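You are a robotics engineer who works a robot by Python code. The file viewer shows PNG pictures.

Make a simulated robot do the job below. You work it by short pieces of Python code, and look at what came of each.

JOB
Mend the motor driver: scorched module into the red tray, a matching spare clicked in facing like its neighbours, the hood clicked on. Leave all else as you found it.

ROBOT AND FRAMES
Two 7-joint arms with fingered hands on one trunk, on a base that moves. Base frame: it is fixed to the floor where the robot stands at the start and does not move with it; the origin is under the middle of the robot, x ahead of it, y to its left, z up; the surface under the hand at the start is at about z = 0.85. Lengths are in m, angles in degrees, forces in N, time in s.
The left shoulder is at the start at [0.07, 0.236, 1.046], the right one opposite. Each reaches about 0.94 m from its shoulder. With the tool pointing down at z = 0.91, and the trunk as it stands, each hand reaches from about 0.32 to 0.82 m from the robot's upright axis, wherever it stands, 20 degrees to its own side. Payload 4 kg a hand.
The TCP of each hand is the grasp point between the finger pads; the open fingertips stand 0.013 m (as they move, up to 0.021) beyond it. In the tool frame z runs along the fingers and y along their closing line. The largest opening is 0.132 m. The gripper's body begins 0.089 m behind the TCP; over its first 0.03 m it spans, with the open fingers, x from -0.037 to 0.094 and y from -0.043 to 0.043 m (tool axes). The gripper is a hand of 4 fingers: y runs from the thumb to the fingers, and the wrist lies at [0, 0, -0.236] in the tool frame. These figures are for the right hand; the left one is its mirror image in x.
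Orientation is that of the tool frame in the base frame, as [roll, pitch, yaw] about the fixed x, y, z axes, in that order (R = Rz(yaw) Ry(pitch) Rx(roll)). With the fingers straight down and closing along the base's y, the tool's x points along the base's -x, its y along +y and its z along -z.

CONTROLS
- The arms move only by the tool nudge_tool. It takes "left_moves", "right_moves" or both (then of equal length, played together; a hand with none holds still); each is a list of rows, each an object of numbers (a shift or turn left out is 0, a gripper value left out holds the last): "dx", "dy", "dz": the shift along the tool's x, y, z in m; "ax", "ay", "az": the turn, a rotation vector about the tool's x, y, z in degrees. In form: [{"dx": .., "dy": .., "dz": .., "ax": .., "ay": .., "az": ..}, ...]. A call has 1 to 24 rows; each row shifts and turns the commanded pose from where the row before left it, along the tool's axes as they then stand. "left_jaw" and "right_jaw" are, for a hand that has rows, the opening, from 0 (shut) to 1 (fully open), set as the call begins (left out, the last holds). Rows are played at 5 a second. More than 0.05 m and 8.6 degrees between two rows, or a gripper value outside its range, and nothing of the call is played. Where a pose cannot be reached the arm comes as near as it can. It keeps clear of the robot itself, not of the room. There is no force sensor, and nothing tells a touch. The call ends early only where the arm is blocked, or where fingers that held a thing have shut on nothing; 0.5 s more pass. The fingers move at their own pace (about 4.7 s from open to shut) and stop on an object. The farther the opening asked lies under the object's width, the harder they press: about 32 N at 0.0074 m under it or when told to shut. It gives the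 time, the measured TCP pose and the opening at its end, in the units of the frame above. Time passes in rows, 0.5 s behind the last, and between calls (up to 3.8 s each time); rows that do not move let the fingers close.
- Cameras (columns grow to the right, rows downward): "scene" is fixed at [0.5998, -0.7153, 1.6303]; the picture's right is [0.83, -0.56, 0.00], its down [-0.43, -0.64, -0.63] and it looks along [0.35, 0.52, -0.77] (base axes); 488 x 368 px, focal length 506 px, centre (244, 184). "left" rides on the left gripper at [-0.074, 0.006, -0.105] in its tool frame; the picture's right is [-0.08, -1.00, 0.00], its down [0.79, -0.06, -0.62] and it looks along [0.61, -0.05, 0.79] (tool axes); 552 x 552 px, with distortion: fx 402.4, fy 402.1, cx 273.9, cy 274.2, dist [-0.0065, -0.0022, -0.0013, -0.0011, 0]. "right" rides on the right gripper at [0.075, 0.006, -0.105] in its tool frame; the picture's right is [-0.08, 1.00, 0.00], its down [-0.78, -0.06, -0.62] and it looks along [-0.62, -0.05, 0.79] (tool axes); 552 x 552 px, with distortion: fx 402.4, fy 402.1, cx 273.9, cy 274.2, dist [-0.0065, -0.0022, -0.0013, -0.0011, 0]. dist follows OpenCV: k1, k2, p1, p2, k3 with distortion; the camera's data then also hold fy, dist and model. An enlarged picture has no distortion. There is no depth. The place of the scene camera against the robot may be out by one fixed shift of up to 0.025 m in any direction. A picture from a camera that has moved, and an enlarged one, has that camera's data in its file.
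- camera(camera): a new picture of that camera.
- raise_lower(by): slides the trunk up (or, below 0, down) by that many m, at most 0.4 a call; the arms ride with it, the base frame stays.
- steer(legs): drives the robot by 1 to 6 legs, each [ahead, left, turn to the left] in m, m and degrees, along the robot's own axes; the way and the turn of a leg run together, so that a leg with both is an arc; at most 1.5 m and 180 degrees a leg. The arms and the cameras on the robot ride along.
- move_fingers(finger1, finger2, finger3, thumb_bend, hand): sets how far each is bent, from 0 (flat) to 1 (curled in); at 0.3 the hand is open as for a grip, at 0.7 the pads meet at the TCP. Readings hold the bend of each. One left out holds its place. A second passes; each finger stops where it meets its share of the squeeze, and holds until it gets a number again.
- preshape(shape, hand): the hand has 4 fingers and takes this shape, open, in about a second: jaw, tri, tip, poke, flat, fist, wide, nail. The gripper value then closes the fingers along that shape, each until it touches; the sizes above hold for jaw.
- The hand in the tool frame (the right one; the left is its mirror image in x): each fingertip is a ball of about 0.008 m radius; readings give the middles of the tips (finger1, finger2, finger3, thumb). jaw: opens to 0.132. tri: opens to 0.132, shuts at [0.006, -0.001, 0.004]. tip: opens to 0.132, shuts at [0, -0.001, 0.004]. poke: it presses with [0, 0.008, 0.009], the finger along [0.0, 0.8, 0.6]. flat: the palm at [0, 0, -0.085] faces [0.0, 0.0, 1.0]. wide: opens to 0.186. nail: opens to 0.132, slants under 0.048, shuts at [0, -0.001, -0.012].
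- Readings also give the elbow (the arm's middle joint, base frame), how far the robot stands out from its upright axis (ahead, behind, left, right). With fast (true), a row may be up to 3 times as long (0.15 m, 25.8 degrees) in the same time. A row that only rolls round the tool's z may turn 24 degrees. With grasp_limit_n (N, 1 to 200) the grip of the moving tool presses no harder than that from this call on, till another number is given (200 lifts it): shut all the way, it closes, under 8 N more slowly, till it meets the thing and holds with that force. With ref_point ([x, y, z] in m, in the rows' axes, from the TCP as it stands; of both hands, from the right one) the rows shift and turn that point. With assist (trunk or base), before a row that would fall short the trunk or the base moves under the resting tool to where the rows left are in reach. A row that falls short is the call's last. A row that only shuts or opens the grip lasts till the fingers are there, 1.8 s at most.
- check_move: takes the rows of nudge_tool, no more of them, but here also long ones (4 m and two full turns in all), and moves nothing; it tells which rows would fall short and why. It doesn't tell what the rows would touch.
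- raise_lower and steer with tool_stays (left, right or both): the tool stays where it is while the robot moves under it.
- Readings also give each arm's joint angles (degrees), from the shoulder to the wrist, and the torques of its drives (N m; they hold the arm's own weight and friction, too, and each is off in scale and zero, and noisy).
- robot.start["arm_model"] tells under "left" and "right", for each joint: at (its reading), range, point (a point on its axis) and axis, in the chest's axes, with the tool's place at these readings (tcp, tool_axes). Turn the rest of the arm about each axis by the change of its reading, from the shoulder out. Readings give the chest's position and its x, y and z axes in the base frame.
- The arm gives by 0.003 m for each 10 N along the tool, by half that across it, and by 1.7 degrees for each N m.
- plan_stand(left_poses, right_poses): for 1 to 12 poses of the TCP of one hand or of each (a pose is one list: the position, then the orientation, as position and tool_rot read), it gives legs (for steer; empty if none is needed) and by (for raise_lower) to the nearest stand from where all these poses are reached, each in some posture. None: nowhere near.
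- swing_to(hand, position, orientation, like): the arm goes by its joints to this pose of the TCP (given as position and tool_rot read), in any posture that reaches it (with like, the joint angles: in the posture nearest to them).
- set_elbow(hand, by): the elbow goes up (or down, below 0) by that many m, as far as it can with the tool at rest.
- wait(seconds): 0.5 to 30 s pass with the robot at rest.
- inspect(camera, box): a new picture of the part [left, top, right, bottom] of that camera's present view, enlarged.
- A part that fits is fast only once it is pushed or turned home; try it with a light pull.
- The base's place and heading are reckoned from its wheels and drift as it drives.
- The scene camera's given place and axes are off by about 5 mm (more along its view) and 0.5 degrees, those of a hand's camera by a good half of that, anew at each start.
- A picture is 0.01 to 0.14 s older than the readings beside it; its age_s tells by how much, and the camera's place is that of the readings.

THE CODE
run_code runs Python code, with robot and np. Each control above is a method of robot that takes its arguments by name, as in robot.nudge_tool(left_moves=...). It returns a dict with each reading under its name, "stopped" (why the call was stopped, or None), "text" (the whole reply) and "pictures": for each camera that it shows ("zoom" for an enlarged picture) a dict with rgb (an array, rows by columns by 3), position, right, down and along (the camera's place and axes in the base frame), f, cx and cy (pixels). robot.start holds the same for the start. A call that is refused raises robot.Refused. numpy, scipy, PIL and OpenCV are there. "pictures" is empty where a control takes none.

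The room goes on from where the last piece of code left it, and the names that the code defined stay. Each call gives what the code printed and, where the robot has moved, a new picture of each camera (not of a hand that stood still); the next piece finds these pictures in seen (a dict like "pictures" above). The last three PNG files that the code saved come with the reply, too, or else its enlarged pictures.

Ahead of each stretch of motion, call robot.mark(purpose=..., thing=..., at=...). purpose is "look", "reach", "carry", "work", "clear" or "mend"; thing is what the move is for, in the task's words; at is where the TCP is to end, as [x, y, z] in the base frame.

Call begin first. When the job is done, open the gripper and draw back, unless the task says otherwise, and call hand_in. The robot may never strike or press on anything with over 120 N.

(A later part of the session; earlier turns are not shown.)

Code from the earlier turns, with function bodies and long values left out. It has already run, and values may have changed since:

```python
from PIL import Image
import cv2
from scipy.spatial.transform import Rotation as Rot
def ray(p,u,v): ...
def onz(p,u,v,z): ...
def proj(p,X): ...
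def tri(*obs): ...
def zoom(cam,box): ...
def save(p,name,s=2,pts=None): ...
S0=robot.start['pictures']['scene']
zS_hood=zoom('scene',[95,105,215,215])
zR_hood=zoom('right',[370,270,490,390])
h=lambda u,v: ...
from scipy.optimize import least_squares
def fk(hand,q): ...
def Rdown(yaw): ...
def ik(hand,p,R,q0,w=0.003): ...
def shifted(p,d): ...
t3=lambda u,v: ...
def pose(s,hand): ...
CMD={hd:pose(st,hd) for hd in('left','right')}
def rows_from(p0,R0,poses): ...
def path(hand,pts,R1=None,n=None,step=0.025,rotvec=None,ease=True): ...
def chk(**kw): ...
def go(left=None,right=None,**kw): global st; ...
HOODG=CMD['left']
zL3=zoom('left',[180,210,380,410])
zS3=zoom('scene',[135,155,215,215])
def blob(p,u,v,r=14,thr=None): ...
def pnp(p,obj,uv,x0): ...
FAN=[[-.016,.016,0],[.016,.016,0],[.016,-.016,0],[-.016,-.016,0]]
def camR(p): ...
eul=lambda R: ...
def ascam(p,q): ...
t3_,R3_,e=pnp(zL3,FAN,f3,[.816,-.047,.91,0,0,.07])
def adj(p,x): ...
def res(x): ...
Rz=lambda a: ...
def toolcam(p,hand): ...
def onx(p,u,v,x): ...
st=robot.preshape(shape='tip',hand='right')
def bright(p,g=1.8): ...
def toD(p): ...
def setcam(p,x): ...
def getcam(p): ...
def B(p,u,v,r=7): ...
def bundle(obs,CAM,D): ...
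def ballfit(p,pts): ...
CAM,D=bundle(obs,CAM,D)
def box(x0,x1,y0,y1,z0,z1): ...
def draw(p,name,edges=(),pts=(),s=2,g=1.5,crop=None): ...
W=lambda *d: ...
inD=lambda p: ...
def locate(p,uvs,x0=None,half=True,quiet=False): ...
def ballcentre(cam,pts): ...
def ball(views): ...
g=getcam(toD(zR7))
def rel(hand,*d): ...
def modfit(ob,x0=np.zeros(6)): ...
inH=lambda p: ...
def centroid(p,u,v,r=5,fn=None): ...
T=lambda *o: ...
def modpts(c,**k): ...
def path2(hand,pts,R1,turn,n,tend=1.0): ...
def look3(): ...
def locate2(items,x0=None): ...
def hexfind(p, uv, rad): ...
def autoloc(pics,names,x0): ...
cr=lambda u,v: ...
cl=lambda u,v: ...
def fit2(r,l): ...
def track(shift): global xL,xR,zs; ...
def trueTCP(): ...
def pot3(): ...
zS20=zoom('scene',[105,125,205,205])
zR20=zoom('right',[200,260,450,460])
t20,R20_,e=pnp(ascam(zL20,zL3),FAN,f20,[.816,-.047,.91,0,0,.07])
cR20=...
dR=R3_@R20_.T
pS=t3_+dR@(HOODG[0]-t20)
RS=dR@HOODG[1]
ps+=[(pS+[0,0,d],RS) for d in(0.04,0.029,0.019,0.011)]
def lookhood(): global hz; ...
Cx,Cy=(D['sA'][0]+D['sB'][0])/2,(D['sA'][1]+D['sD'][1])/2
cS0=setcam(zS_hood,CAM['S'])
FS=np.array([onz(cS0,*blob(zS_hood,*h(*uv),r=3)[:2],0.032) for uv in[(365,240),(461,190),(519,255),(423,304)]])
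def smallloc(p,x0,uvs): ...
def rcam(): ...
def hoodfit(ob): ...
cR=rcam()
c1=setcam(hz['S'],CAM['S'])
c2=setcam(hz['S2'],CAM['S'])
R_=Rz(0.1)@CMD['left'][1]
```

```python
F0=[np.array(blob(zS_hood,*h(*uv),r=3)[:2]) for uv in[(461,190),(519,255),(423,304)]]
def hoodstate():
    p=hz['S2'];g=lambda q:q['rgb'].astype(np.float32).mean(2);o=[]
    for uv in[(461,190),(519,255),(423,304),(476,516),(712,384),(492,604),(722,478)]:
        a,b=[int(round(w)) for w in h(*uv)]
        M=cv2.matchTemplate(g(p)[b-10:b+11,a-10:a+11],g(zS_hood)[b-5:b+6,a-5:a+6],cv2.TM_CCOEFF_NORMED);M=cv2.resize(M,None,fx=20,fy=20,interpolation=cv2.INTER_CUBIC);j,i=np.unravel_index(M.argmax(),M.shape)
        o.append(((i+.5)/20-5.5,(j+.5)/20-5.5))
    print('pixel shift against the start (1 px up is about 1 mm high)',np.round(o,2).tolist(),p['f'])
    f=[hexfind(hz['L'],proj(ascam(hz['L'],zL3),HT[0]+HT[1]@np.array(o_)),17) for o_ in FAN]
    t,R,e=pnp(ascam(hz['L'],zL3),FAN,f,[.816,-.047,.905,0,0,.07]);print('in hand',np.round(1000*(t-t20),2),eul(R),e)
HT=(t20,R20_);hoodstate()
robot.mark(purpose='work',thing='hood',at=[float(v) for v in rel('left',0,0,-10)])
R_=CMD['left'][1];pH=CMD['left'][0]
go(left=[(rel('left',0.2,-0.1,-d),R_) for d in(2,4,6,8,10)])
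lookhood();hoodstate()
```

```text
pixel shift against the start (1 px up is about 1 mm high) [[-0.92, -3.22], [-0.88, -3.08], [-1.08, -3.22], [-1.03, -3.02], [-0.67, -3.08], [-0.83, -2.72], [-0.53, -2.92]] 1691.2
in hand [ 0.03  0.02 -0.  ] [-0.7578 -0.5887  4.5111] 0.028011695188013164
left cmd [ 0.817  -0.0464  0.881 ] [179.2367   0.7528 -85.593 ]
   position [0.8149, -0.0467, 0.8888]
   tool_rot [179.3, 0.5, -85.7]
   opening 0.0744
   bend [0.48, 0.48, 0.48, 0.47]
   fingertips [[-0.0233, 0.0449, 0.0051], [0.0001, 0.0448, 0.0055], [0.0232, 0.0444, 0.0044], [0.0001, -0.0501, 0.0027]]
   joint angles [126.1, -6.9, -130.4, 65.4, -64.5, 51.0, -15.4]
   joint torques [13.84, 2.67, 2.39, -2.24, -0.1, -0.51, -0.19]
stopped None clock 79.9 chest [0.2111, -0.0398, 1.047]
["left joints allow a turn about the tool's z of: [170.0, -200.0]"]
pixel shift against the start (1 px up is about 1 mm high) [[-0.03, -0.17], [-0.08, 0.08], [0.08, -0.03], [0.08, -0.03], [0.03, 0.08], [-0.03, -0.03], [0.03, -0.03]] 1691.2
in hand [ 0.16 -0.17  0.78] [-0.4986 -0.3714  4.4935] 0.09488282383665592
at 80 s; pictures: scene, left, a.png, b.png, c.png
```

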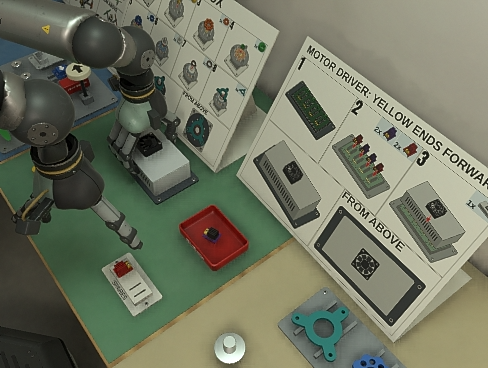

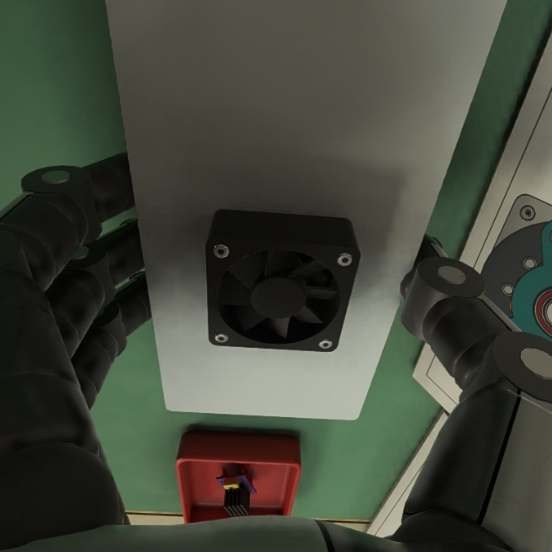

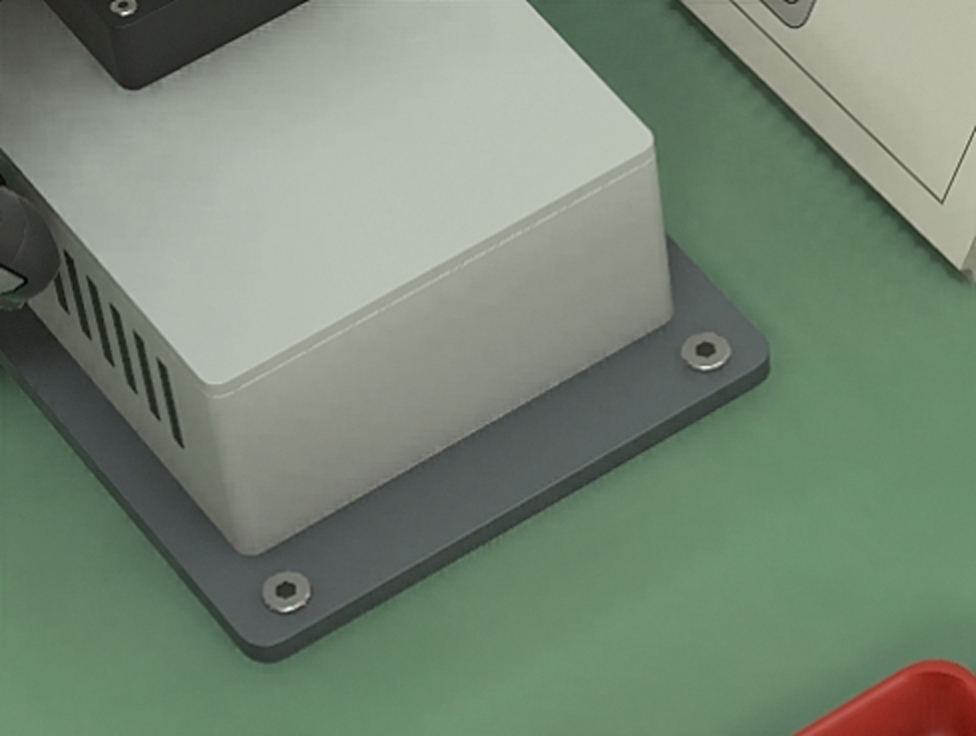

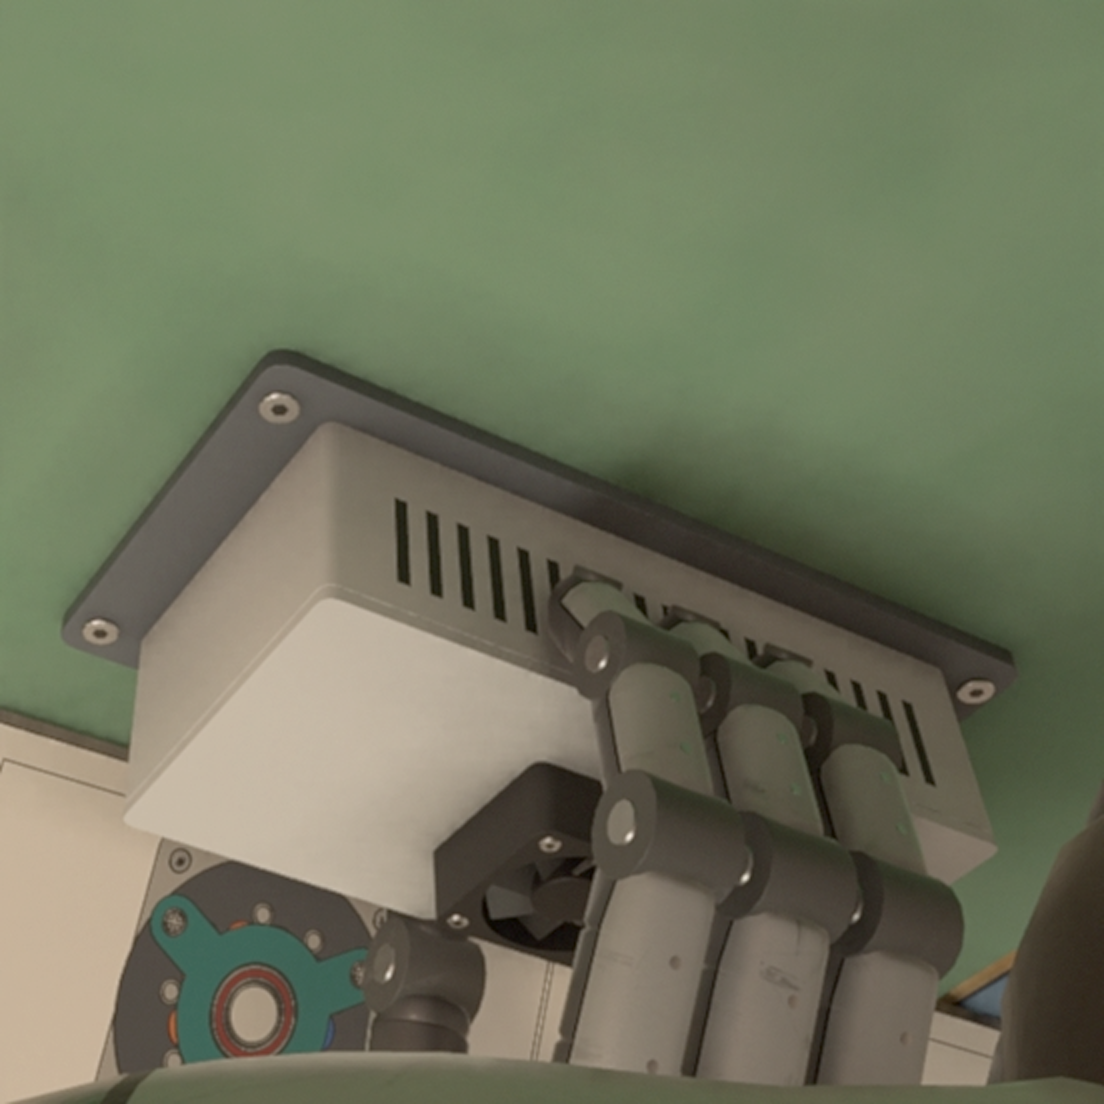

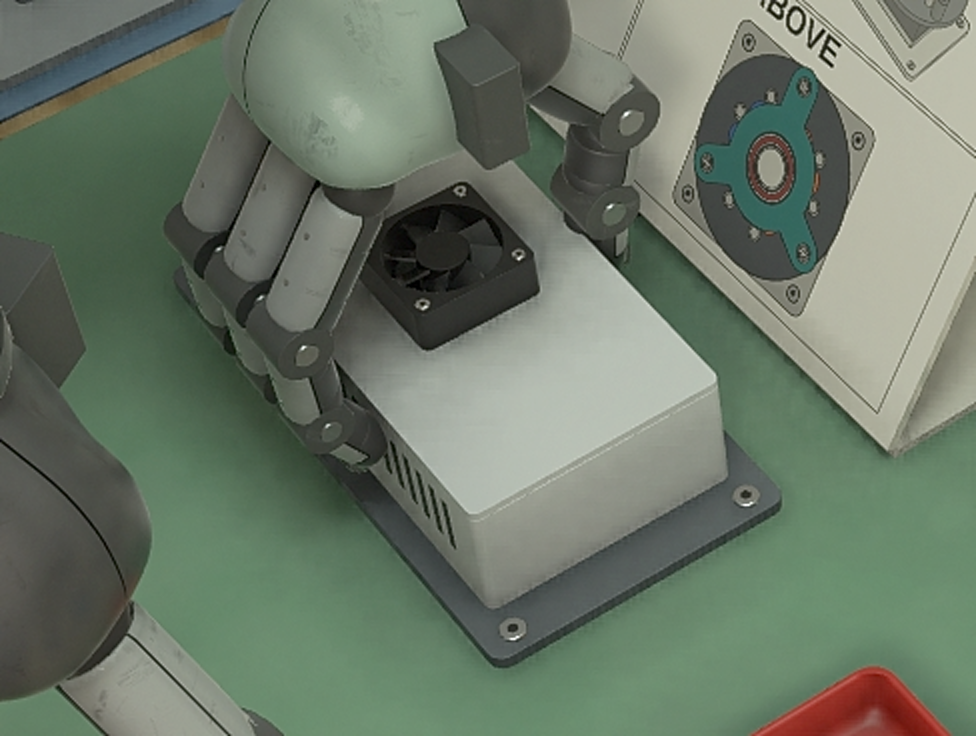

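```python
R_=CMD['left'][1]
go(left=[(rel('left',0,0,d),R_) for d in(3,6,8,9.2,10.2)])
lookhood();hoodstate()
```

```text
left cmd [ 0.817  -0.0464  0.8912] [179.2367   0.7528 -85.593 ]
   position [0.814, -0.0458, 0.8884]
   tool_rot [179.1, 0.6, -85.6]
   opening 0.0744
   bend [0.48, 0.48, 0.48, 0.47]
   fingertips [[-0.0233, 0.0449, 0.0051], [0.0001, 0.0448, 0.0055], [0.0232, 0.0444, 0.0044], [0.0001, -0.0501, 0.0027]]
   joint angles [126.4, -7.0, -130.4, 65.5, -64.9, 51.3, -15.5]
   joint torques [25.18, 5.45, 7.28, -10.13, 0.51, -0.56, -0.18]
stopped None clock 81.1 chest [0.2136, -0.04, 1.0461]
["left joints allow a turn about the tool's z of: [170.0, -200.0]"]
pixel shift against the start (1 px up is about 1 mm high) [[-0.03, -0.17], [-0.08, 0.08], [0.12, -0.03], [0.08, -0.03], [0.03, 0.03], [0.17, -0.08], [0.08, -0.08]] 1691.2
in hand [-0.01 -0.   -0.01] [-0.6835 -0.5691  4.516 ] 0.03490977622826108
at 81 s; pictures: scene, a.png, b.png, c.png
```

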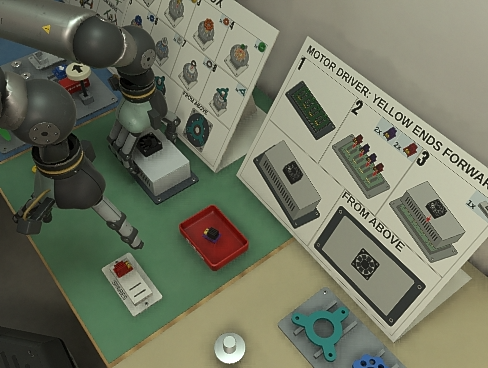

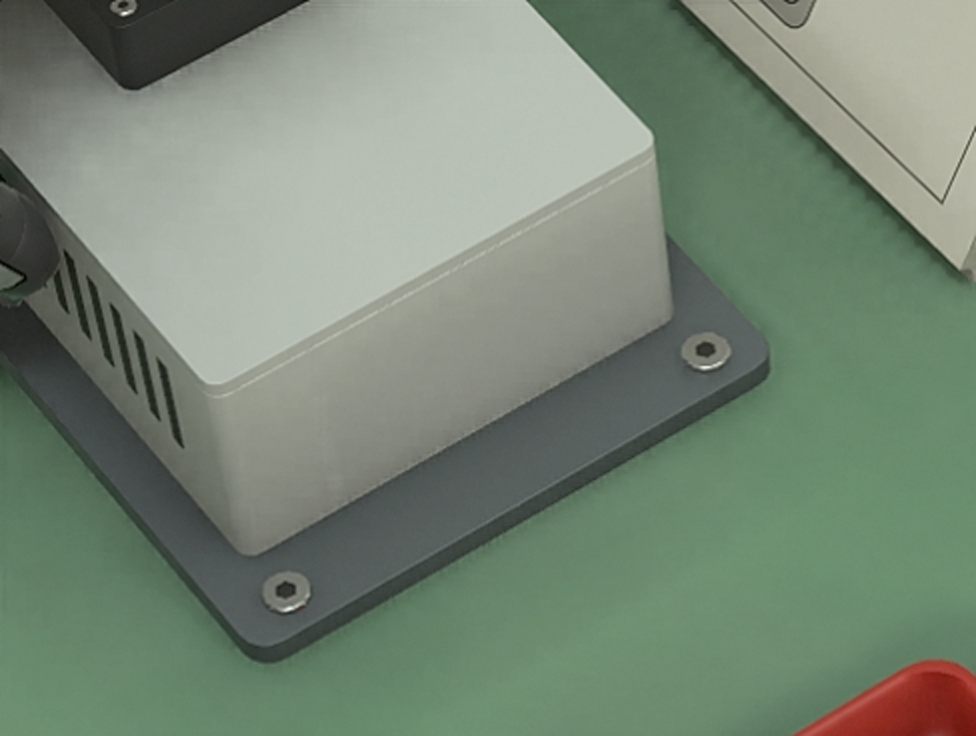

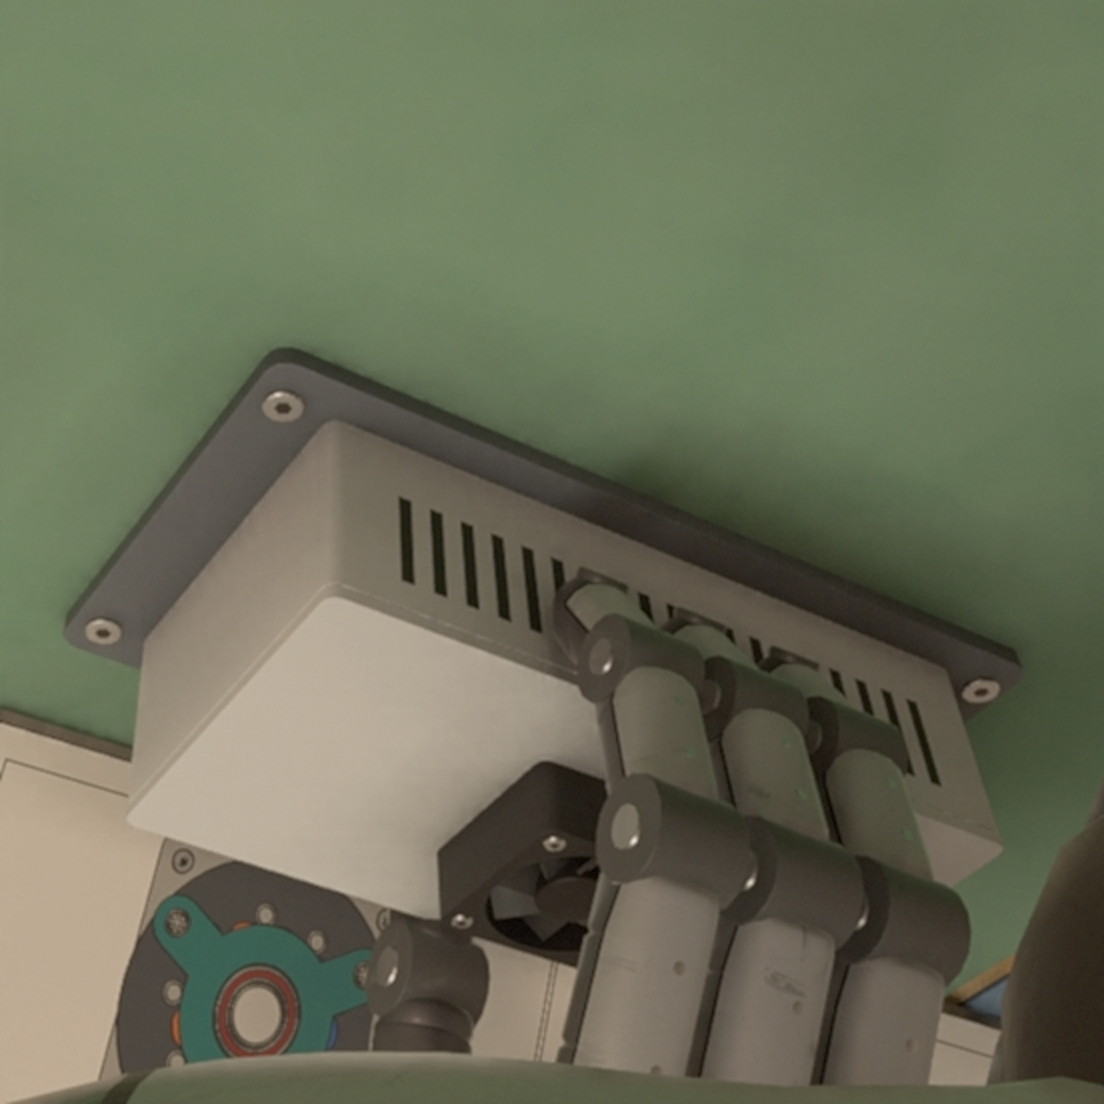

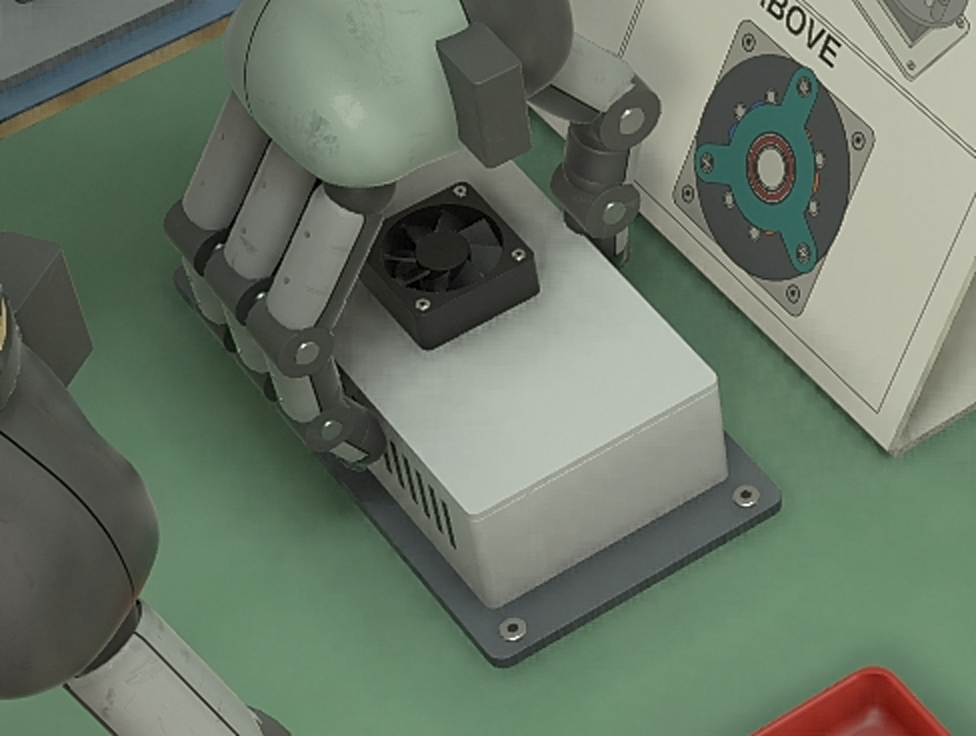

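```python
robot.mark(purpose='clear',thing='hood',at=[0.68,0.08,1.01])
go(left=[(rel('left',0,0,-2),CMD['left'][1])]*4,left_jaw=0.8)
assert st['left_opening']>0.095
go(left=path('left',[rel('left',0,0,85),[0.76,0.0,1.005],[0.68,0.08,1.01]],n=11),left_jaw=0.85)
hz['S2']=zoom('scene',[95,105,215,215])
g=lambda q:q['rgb'].astype(np.float32).mean(2);o=[]
for uv in[(461,190),(423,304),(476,516),(712,384),(197,193),(428,79)]:
    a,b=[int(round(w)) for w in h(*uv)]
    M=cv2.matchTemplate(g(hz['S2'])[b-10:b+11,a-10:a+11],g(zS_hood)[b-5:b+6,a-5:a+6],cv2.TM_CCOEFF_NORMED);M=cv2.resize(M,None,fx=20,fy=20,interpolation=cv2.INTER_CUBIC);j,i=np.unravel_index(M.argmax(),M.shape);o.append(((i+.5)/20-5.5,(j+.5)/20-5.5))
print(np.round(o,2).tolist())
save(hz['S2'],'a.png');save(zoom('scene',[90,190,270,325]),'b.png')
Sx=robot.camera(camera='scene')['pictures']['scene']
Image.fromarray(np.hstack([S0['rgb'],Sx['rgb']]).astype(np.uint8)).resize((1464,552)).save('c.png')
```

```text
left cmd [ 0.817  -0.0464  0.8892] [179.2367   0.7528 -85.593 ]
   position [0.814, -0.0462, 0.888]
   tool_rot [179.2, 0.9, -85.7]
   opening 0.0929
   bend [0.4, 0.4, 0.4, 0.42]
   fingertips [[-0.0226, 0.0579, 0.005], [0.0001, 0.0578, 0.0049], [0.0223, 0.057, 0.0049], [-0.0001, -0.0619, 0.0035]]
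   joint angles [126.3, -7.2, -130.5, 65.3, -64.9, 51.4, -15.6]
   joint torques [22.48, 4.2, 5.9, -7.43, 0.0, -0.04, -0.25]
stopped None clock 82.3 chest [0.2132, -0.0401, 1.0463]
["left joints allow a turn about the tool's z of: [170.0, -200.0]"]
Traceback (most recent call last):
  File "code62", line 4, in <module>
    assert st['left_opening']>0.095
           ^^^^^^^^^^^^^^^^^^^^^^^^
AssertionError
at 82 s; pictures: scene, left
```

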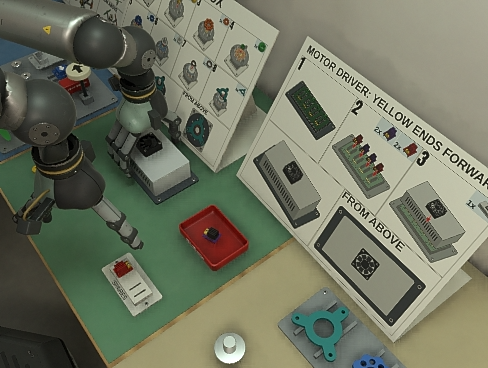

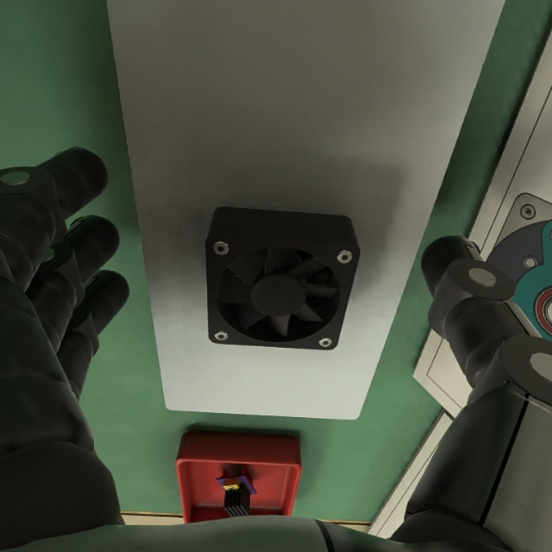

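```python
go(left=path('left',[rel('left',0,0,85),[0.76,0.0,1.005],[0.68,0.08,1.01]],n=11),left_jaw=0.9)
hz['S2']=zoom('scene',[95,105,215,215])
g=lambda q:q['rgb'].astype(np.float32).mean(2);o=[]
for uv in[(461,190),(423,304),(476,516),(712,384),(197,193),(428,79)]:
    a,b=[int(round(w)) for w in h(*uv)]
    M=cv2.matchTemplate(g(hz['S2'])[b-10:b+11,a-10:a+11],g(zS_hood)[b-5:b+6,a-5:a+6],cv2.TM_CCOEFF_NORMED);M=cv2.resize(M,None,fx=20,fy=20,interpolation=cv2.INTER_CUBIC);j,i=np.unravel_index(M.argmax(),M.shape);o.append(((i+.5)/20-5.5,(j+.5)/20-5.5))
print(np.round(o,2).tolist())
save(hz['S2'],'a.png');save(zoom('scene',[90,190,270,325]),'b.png')
Sx=robot.camera(camera='scene')['pictures']['scene']
Image.fromarray(np.hstack([S0['rgb'],Sx['rgb']]).astype(np.uint8)).resize((1464,552)).save('c.png')
```

```text
left cmd [0.68 0.08 1.01] [179.2367   0.7528 -85.593 ]
   position [0.6781, 0.083, 1.0125]
   tool_rot [179.3, 0.7, -85.6]
   opening 0.1171
   bend [0.34, 0.34, 0.34, 0.35]
   fingertips [[-0.0224, 0.0679, 0.0046], [-0.0001, 0.0681, 0.0051], [0.0232, 0.0674, 0.0046], [-0.0003, -0.0699, 0.0036]]
   joint angles [149.5, 20.5, -121.9, 102.6, -73.7, 52.2, -12.7]
   joint torques [15.86, -0.62, 7.43, -7.56, 0.01, 0.11, -0.29]
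stopped None clock 85.1 chest [0.2146, -0.0393, 1.0451]
["left joints allow a turn about the tool's z of: [170.0, -180.0]"]
[[0.03, -0.03], [0.08, -0.03], [0.03, -0.03], [0.03, 0.03], [0.03, -0.03], [-0.03, 0.03]]
at 85 s; pictures: scene, left, a.png, b.png, c.png
```

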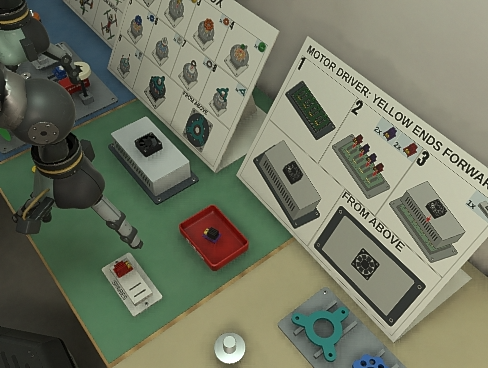

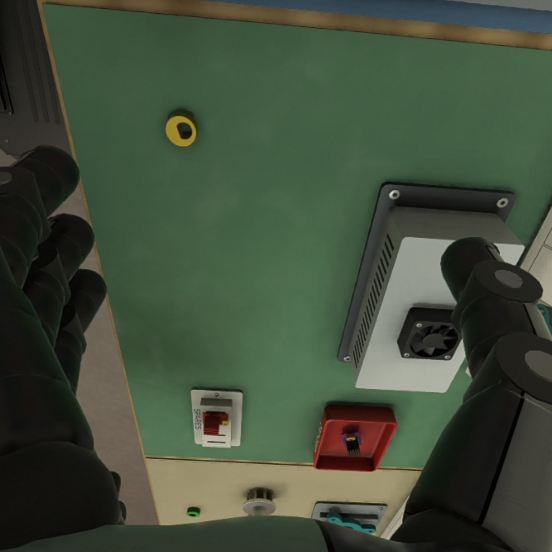

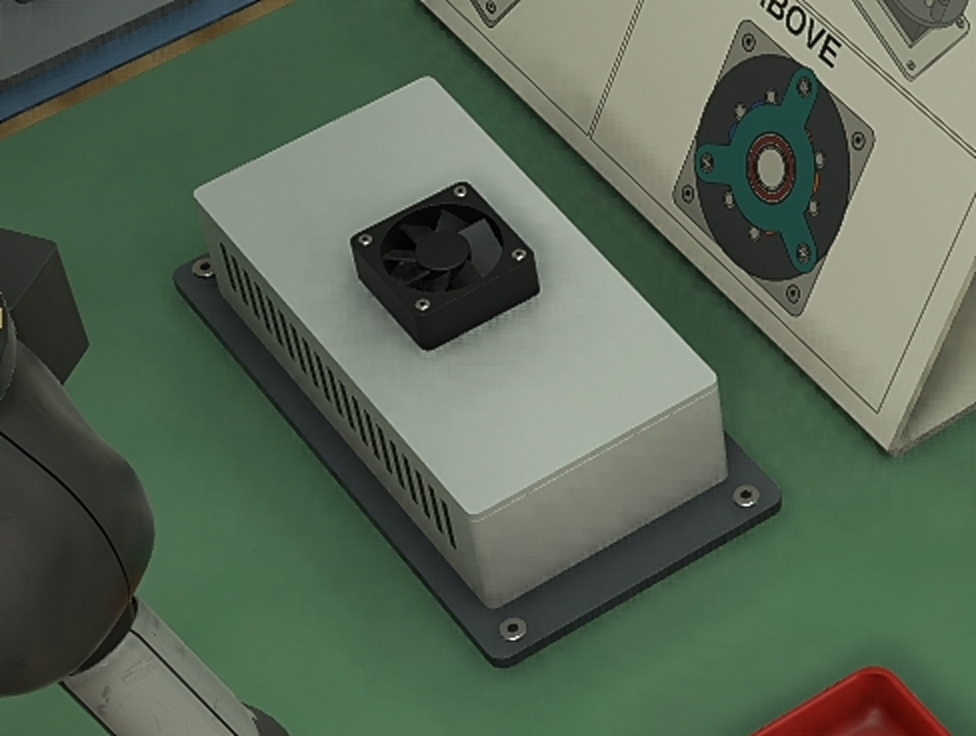

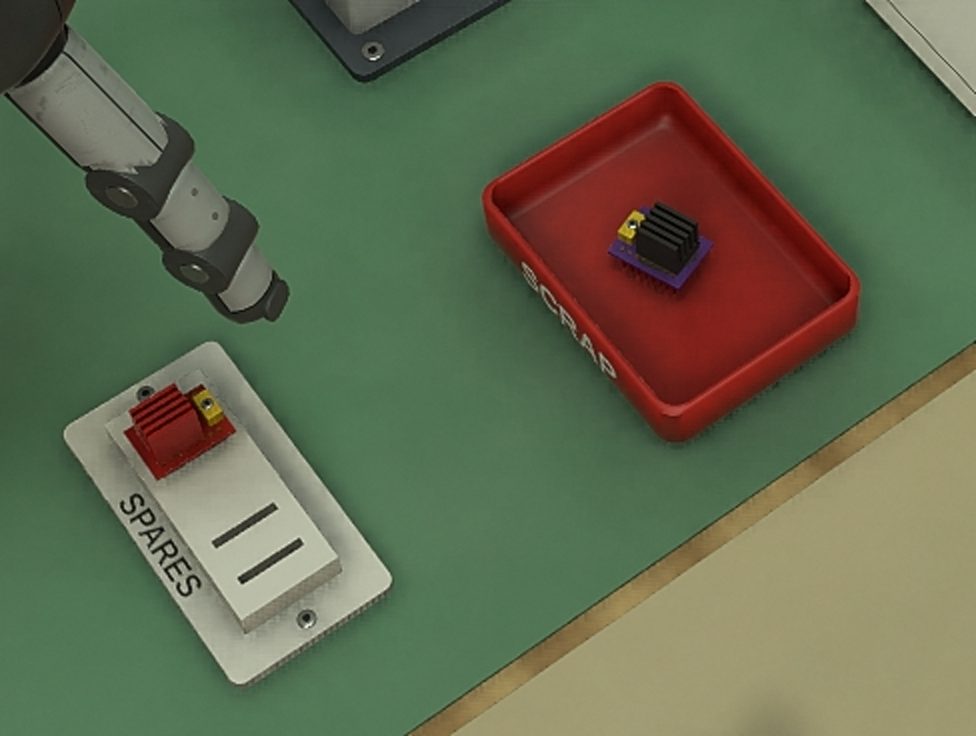

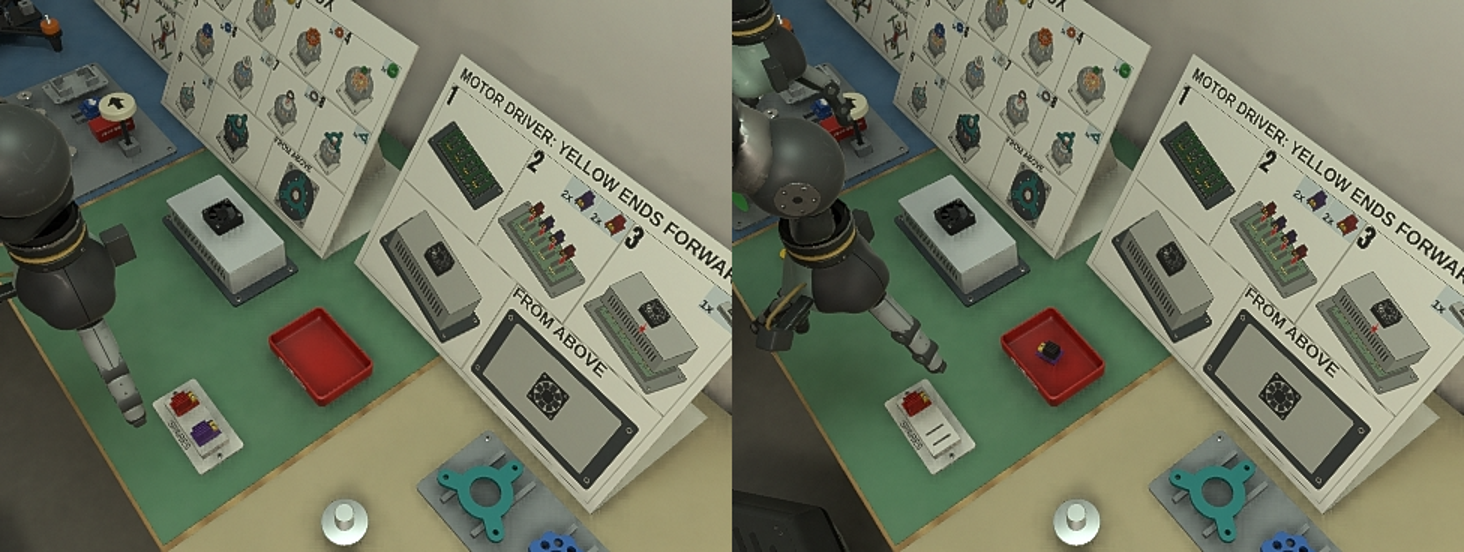

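Request:
hand_in()

```text
Handed in.
```

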